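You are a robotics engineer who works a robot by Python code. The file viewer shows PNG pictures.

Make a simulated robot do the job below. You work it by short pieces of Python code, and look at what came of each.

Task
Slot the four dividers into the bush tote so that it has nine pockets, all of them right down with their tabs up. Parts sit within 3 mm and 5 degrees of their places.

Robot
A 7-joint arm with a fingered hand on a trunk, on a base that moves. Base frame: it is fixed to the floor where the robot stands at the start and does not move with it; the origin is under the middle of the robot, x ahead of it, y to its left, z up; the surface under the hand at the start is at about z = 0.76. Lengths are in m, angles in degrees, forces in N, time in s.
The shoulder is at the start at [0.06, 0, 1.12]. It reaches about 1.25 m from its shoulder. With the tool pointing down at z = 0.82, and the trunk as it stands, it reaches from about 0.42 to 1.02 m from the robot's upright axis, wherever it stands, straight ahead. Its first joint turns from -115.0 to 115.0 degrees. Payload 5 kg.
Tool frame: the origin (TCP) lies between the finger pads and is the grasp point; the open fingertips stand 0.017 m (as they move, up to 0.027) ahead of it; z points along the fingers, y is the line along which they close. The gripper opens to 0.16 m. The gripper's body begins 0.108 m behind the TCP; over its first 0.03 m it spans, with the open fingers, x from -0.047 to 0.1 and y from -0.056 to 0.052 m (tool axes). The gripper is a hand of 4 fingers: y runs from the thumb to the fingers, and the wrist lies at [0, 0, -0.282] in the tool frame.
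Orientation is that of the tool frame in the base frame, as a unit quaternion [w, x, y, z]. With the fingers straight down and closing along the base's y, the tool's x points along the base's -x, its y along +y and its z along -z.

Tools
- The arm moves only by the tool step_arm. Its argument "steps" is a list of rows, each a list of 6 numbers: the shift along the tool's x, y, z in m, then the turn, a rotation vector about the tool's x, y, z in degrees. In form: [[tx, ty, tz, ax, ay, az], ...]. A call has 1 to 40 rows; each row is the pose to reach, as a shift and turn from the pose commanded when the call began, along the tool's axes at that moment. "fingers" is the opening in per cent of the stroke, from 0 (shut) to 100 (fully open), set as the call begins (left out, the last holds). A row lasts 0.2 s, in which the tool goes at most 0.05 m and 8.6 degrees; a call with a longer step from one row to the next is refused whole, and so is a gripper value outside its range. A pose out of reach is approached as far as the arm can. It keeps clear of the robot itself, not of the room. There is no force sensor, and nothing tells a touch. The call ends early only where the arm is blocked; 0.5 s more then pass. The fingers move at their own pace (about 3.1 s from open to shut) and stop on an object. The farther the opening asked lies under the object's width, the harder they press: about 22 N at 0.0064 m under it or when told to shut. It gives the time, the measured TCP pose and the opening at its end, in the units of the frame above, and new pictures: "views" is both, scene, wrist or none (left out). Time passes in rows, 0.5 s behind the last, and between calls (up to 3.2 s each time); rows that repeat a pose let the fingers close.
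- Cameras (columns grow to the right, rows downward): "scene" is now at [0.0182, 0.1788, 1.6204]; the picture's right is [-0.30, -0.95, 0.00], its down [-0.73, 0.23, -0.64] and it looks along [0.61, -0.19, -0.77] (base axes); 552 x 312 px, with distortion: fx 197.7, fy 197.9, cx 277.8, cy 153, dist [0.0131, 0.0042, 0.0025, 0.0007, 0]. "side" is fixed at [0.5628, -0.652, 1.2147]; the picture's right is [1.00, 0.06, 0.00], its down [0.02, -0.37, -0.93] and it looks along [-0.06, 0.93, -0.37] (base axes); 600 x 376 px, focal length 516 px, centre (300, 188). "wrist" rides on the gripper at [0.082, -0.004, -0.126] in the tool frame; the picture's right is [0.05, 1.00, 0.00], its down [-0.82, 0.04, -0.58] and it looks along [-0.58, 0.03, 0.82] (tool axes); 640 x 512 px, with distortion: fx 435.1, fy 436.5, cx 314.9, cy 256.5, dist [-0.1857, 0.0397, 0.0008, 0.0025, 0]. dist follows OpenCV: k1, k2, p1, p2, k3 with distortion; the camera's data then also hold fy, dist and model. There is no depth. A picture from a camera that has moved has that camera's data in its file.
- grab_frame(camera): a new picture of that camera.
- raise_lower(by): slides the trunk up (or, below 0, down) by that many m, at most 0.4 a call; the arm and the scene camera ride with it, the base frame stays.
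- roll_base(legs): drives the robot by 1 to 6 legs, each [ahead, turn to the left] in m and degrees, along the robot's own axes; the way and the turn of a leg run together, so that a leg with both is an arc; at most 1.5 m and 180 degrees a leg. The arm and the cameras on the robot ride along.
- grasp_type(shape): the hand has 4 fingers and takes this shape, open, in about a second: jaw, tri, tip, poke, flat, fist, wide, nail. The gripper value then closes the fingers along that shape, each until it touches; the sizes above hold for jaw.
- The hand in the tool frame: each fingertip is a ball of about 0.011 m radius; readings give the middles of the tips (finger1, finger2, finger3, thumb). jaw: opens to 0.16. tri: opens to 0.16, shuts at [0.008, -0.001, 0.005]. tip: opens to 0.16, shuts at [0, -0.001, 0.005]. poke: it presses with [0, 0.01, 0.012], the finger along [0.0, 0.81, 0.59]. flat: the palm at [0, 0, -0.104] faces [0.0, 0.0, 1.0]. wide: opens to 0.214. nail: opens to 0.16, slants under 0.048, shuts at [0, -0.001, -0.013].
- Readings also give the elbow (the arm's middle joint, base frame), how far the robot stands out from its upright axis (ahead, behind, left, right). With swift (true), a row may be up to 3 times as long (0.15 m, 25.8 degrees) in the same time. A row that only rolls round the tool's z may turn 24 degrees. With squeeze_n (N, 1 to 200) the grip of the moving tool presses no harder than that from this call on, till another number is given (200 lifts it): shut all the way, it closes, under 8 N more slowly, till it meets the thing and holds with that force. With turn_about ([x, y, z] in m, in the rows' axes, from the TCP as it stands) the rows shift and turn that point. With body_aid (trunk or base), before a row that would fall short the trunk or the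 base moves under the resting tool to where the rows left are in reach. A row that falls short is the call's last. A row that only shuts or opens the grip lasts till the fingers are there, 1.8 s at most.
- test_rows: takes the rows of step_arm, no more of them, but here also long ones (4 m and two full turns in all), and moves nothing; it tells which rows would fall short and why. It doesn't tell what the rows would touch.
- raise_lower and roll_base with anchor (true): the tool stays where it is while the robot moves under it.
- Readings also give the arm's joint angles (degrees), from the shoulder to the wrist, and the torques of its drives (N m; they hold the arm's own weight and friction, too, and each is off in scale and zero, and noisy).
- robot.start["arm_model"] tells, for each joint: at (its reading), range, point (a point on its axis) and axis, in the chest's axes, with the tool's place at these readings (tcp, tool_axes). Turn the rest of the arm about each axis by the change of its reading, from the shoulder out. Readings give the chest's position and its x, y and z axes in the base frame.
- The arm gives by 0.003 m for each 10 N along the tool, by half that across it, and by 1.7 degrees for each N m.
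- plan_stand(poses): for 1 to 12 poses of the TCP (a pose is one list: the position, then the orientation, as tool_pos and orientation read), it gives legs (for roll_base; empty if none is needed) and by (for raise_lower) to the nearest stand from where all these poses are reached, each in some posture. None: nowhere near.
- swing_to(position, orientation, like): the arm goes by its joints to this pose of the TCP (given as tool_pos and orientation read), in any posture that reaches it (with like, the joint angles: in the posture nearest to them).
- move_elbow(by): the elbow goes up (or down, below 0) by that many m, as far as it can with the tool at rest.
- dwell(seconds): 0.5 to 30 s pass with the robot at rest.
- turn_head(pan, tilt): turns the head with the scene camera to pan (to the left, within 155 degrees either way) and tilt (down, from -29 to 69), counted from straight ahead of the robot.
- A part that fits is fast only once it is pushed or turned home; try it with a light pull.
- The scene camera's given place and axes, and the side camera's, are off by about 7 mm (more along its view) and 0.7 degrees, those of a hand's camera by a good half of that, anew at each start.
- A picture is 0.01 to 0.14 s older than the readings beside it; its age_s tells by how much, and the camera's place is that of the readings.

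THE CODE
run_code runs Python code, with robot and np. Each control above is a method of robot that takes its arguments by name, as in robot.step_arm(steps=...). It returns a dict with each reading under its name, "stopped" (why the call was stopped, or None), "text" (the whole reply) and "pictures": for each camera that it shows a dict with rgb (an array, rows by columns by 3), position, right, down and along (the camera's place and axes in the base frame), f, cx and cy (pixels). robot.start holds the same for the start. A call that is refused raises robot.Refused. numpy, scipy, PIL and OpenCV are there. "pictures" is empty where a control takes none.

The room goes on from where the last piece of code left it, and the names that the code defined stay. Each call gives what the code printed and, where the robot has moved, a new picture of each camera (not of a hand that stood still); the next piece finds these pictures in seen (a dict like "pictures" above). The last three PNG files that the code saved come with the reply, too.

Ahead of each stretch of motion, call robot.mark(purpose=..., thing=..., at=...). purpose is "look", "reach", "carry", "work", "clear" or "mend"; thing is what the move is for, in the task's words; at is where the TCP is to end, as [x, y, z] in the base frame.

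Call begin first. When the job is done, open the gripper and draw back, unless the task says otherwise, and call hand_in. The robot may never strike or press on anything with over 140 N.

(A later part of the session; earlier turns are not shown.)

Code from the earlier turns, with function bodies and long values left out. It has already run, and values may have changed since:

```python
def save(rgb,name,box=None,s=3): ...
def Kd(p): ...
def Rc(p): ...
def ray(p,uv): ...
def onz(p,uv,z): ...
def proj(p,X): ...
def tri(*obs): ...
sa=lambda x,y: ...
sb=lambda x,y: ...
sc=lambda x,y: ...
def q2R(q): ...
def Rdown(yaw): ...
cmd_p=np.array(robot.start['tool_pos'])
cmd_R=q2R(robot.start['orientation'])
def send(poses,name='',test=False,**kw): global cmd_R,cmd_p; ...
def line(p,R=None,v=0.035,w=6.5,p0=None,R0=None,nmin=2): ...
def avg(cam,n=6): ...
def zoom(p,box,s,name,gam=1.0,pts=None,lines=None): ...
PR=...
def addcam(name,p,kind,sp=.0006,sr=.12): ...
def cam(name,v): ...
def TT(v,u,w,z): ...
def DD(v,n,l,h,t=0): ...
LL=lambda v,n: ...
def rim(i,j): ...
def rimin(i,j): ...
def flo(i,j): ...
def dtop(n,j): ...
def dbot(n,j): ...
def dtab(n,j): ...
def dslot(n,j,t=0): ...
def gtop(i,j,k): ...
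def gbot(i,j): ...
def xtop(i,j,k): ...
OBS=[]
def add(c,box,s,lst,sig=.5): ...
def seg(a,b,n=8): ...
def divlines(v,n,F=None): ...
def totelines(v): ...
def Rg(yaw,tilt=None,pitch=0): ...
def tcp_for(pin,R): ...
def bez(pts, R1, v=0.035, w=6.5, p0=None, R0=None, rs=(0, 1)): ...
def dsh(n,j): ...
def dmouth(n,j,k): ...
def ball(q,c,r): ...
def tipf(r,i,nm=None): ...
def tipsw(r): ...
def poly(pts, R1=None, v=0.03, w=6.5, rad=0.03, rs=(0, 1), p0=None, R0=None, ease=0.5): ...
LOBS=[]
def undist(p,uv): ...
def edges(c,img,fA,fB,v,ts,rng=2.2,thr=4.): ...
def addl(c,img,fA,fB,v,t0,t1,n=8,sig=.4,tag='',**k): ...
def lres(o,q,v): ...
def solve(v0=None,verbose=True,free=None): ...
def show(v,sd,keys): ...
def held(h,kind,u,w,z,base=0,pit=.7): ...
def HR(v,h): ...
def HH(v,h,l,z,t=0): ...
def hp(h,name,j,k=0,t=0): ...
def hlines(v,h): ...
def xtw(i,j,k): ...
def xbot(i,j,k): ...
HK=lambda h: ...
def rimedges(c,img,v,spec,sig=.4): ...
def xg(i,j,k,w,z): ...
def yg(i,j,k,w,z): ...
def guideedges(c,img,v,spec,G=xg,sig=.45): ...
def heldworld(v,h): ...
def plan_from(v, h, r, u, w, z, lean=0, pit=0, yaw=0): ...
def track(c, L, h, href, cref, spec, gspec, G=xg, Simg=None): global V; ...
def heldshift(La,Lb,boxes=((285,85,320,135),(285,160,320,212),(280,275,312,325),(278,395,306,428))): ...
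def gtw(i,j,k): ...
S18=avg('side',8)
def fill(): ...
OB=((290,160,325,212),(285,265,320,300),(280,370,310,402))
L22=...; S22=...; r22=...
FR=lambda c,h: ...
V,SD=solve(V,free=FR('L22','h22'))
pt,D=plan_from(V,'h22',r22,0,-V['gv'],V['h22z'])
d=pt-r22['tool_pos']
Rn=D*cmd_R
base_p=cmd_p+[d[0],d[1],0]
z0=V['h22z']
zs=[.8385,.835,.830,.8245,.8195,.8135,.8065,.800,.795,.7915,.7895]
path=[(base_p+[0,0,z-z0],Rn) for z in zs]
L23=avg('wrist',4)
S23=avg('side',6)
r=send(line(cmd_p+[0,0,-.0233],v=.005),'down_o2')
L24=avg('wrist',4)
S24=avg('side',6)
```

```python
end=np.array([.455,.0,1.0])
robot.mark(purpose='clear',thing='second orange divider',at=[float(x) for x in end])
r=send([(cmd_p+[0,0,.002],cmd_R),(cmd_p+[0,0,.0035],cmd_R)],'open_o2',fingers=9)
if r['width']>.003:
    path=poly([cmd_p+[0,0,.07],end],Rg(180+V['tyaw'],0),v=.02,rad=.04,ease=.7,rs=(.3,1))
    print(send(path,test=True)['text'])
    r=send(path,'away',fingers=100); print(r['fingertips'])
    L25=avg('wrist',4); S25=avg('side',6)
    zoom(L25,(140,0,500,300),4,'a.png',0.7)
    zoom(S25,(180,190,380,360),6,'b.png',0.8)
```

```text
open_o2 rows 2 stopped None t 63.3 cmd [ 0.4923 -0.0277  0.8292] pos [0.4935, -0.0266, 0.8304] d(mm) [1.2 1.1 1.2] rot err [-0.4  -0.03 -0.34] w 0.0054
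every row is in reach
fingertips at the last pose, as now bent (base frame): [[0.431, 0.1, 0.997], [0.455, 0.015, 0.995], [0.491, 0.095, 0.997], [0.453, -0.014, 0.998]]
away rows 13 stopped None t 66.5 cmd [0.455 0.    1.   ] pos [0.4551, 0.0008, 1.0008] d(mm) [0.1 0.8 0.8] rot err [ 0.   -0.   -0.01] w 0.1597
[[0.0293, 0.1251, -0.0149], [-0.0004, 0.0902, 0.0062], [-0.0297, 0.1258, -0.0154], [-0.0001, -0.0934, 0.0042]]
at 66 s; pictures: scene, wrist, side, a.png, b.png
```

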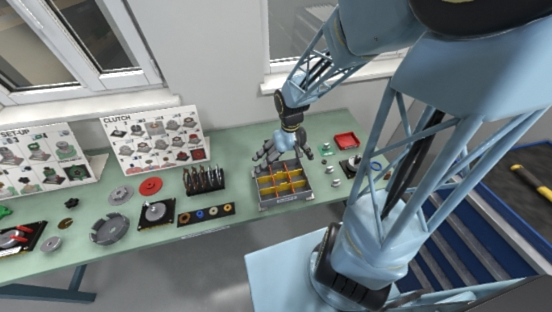

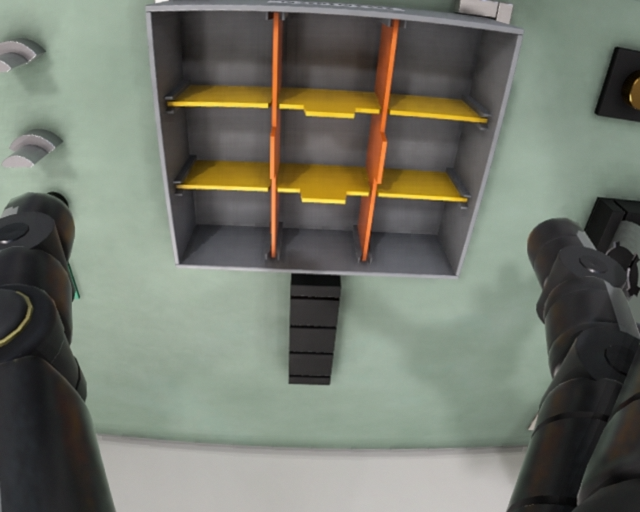

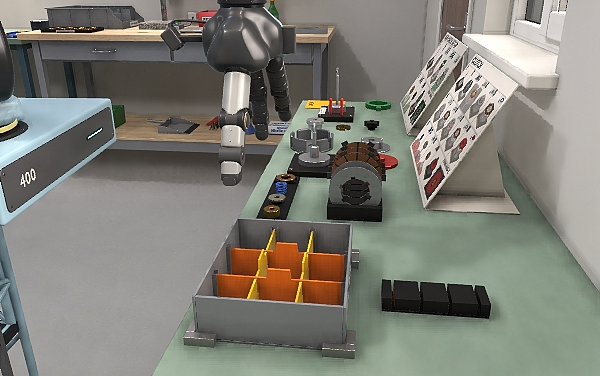

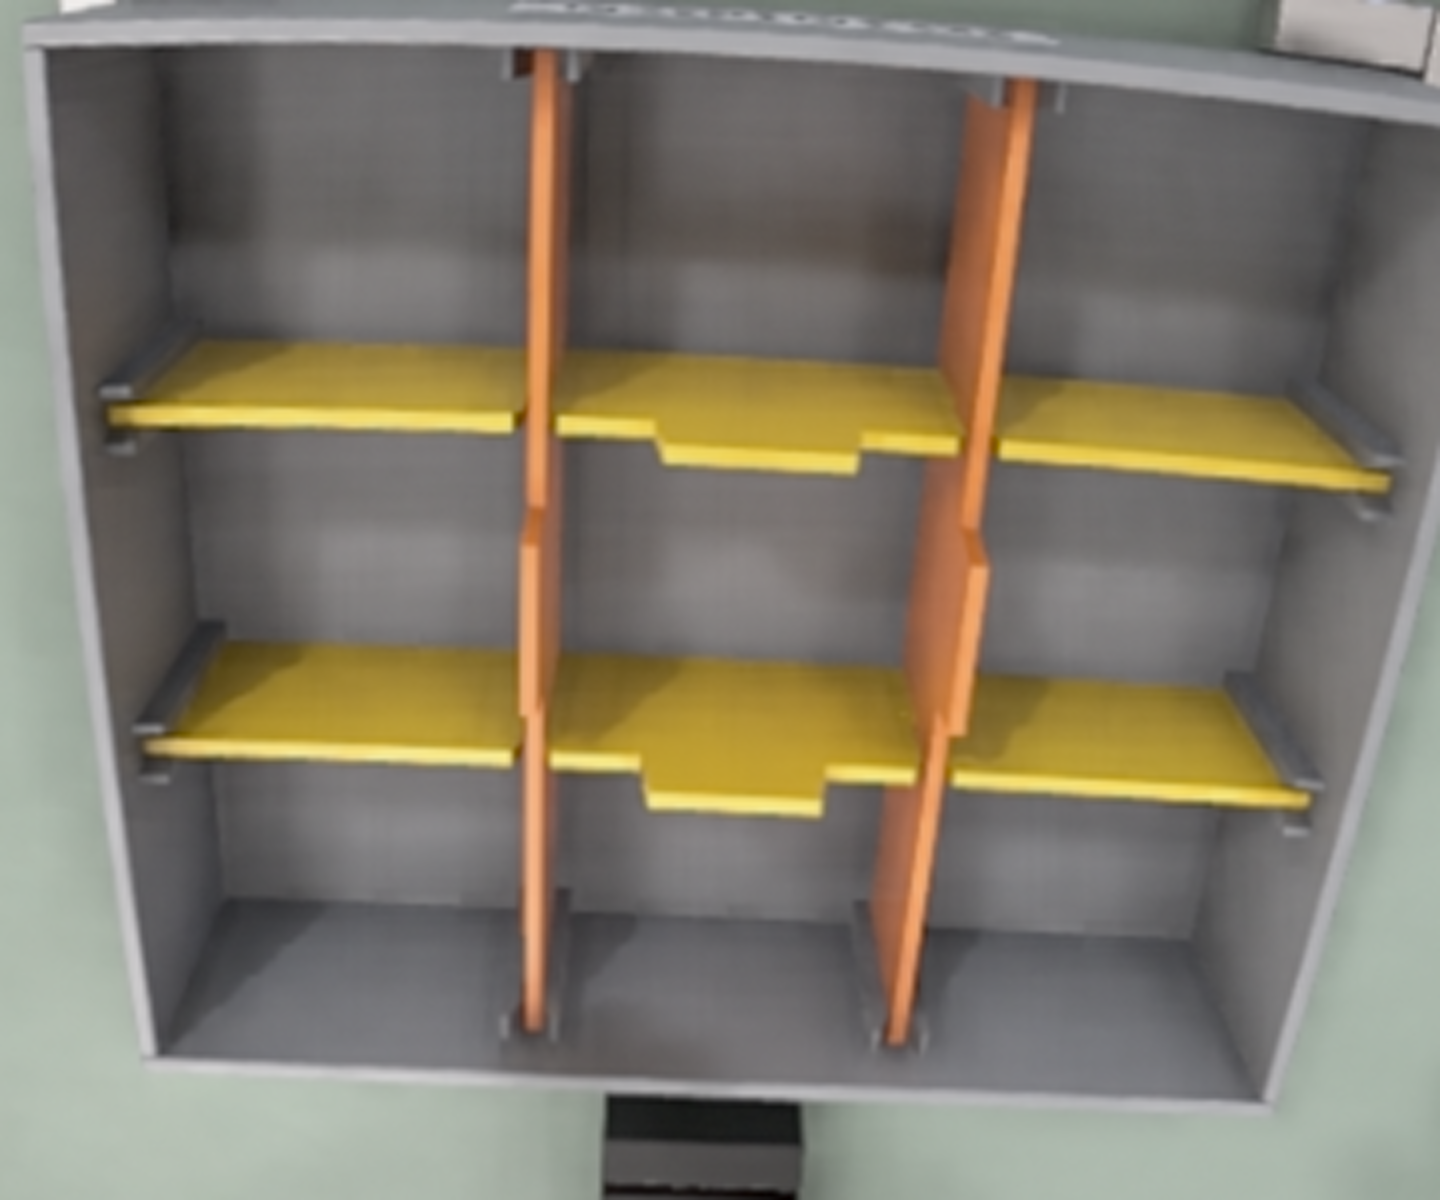

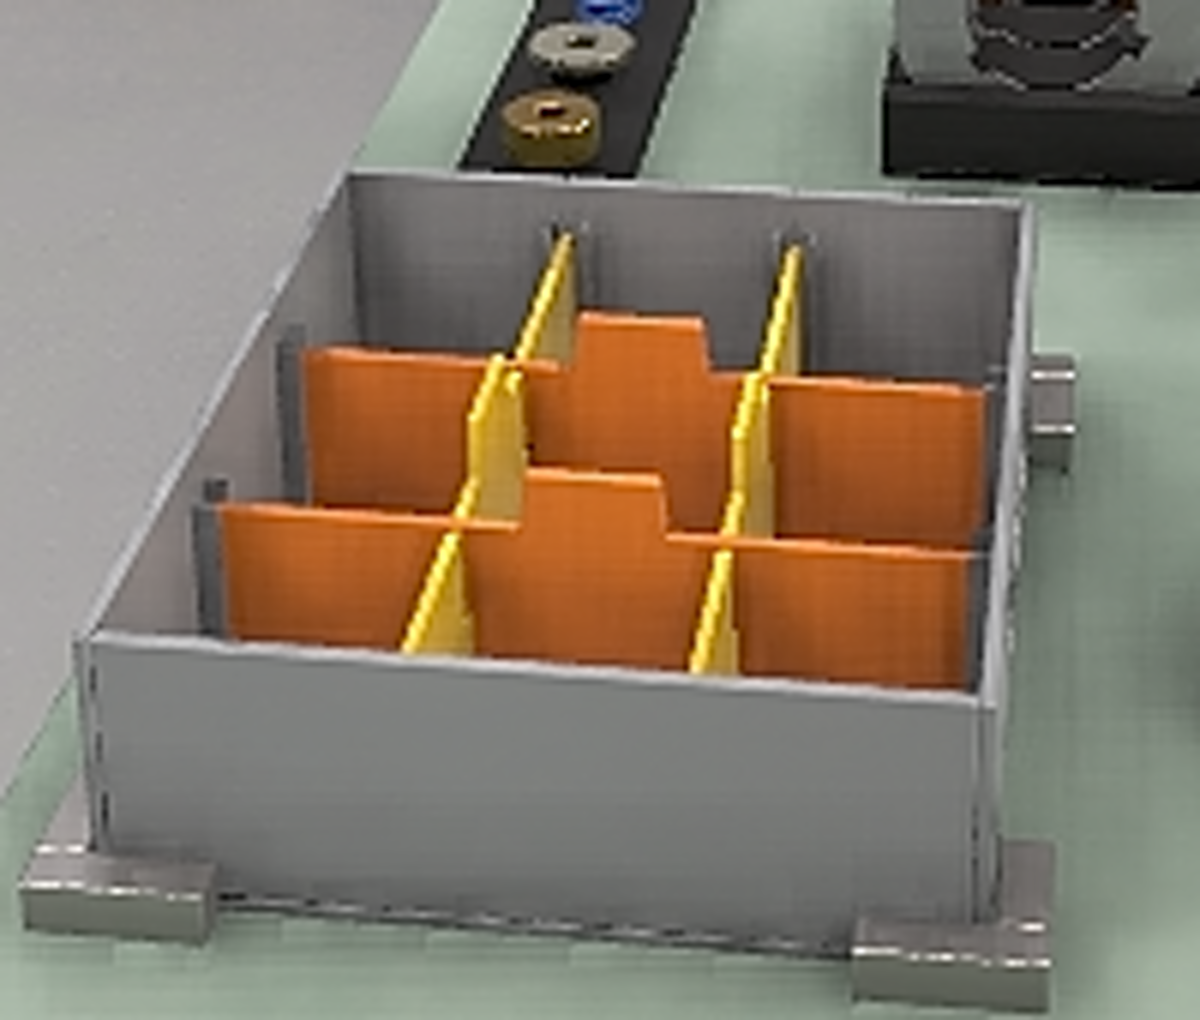

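```python
# true bottom edge below the model's (chamfer-top) line, from the side picture of the held orange divider
OBS.clear(); LOBS.clear(); PR['ch']=(.0025,.003); fill()
qs=cam('S',V)
addl('S',S18,lambda v:HH(v,'h18',-.09,-v['ch'],.0015),lambda v:HH(v,'h18',.09,-v['ch'],.0015),V,.03,.25,n=6,sig=.3)
addl('S',S22,lambda v:HH(v,'h22',.09,-v['ch'],-.0015),lambda v:HH(v,'h22',-.09,-v['ch'],-.0015),V,.02,.1,n=4,sig=.3)
V,SD=solve(V,False,free=lambda n:n=='ch'); show(V,SD,['ch']); LOBS.clear()
addcam('L25',L25,'w'); fill()
add('L25',(140,0),4,[(rimin(-1,-1),44,48),(rimin(1,-1),157,1054),(rimin(1,1),1264,1100),(flo(1,-1),229,898),(flo(1,1),1193,940),(gtop(-1,-1,-1),131,391),(gtop(1,-1,-1),165,729),(gtop(1,-1,1),171,776),(gtop(1,1,-1),1297,782),(gtop(1,1,1),1284,828),(gtop(-1,1,-1),1373,460),
 (hp('ya','top',-1),109,416),(hp('ya','top',1),1389,484),(hp('ya','tab',-1),662,454),(hp('ya','tab',1),858,464),(hp('yb','top',-1),145,746),(hp('yb','top',1),1310,800),(hp('yb','tab',-1),646,799),(hp('yb','tab',1),823,807),
 (hp('ob','top',-1),534,1032),(hp('ob','tab',1),530,541),(hp('ob','tab',-1),527,715),(hp('oa','top',1),897,1044),(hp('oa','tab',-1),980,567),(hp('oa','tab',1),955,736)],.5)
add('S',(180,190),6,[(rim(-1,-1),74,643),(rim(1,-1),997,707),(hp('oa','tab',-1,t=-1),581,312),(hp('oa','tab',1,t=-1),701,318),(hp('ob','tab',1,t=1),527,467),(hp('ob','tab',-1,t=1),660,475),(hp('ya','top',1),568,233),(hp('yb','top',1),795,245),(hp('ya','tab',-1),474,417),(hp('yb','tab',-1),739,431)],.6)
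V,SD=solve(V,free=lambda n:n in('tx','ty','tyaw') or n.startswith(('L25_','ya','yb','oa','ob')))
show(V,SD,['tx','ty','tyaw','gu','gv','zf'])
for h in('ya','yb','oa','ob'): show(V,SD,HK(h)); print('   gap to floor mm',round((V[h+'z']-V['ch']-V['zf'])*1e3,1))
```

```text
ch 1.97±0.17
cost 13.0 n 103
S pts rms 0.26 max 0.53@7
L25 pts rms 0.31 max 0.74@1
tx 495.94±0.32; ty 13.97±0.50; tyaw -3.83±0.12; gu 32.53±0.00; gv 39.01±0.00; zf 767.50±0.00
yau -32.11±1.19; yav -0.28±0.29; yaz 770.28±0.56; yayaw -0.05±0.15; yapit -0.14±0.29; yalean -0.32±1.21
   gap to floor mm 0.8
ybu 32.64±1.36; ybv -0.33±0.30; ybz 770.28±0.57; ybyaw -0.05±0.20; ybpit -0.14±0.31; yblean -0.21±1.38
   gap to floor mm 0.8
oau 0.61±0.58; oav 39.26±2.77; oaz 770.12±0.75; oayaw -0.19±0.45; oapit 0.17±0.38; oalean 0.30±2.54
   gap to floor mm 0.6
obu 0.98±0.53; obv -37.77±2.75; obz 770.24±0.65; obyaw -0.08±0.42; obpit -0.70±0.38; oblean -0.79±2.55
   gap to floor mm 0.8
at 66 s; pictures: none, as the robot has not moved
```

Request:
hand_in()

```text
Handed in.
```

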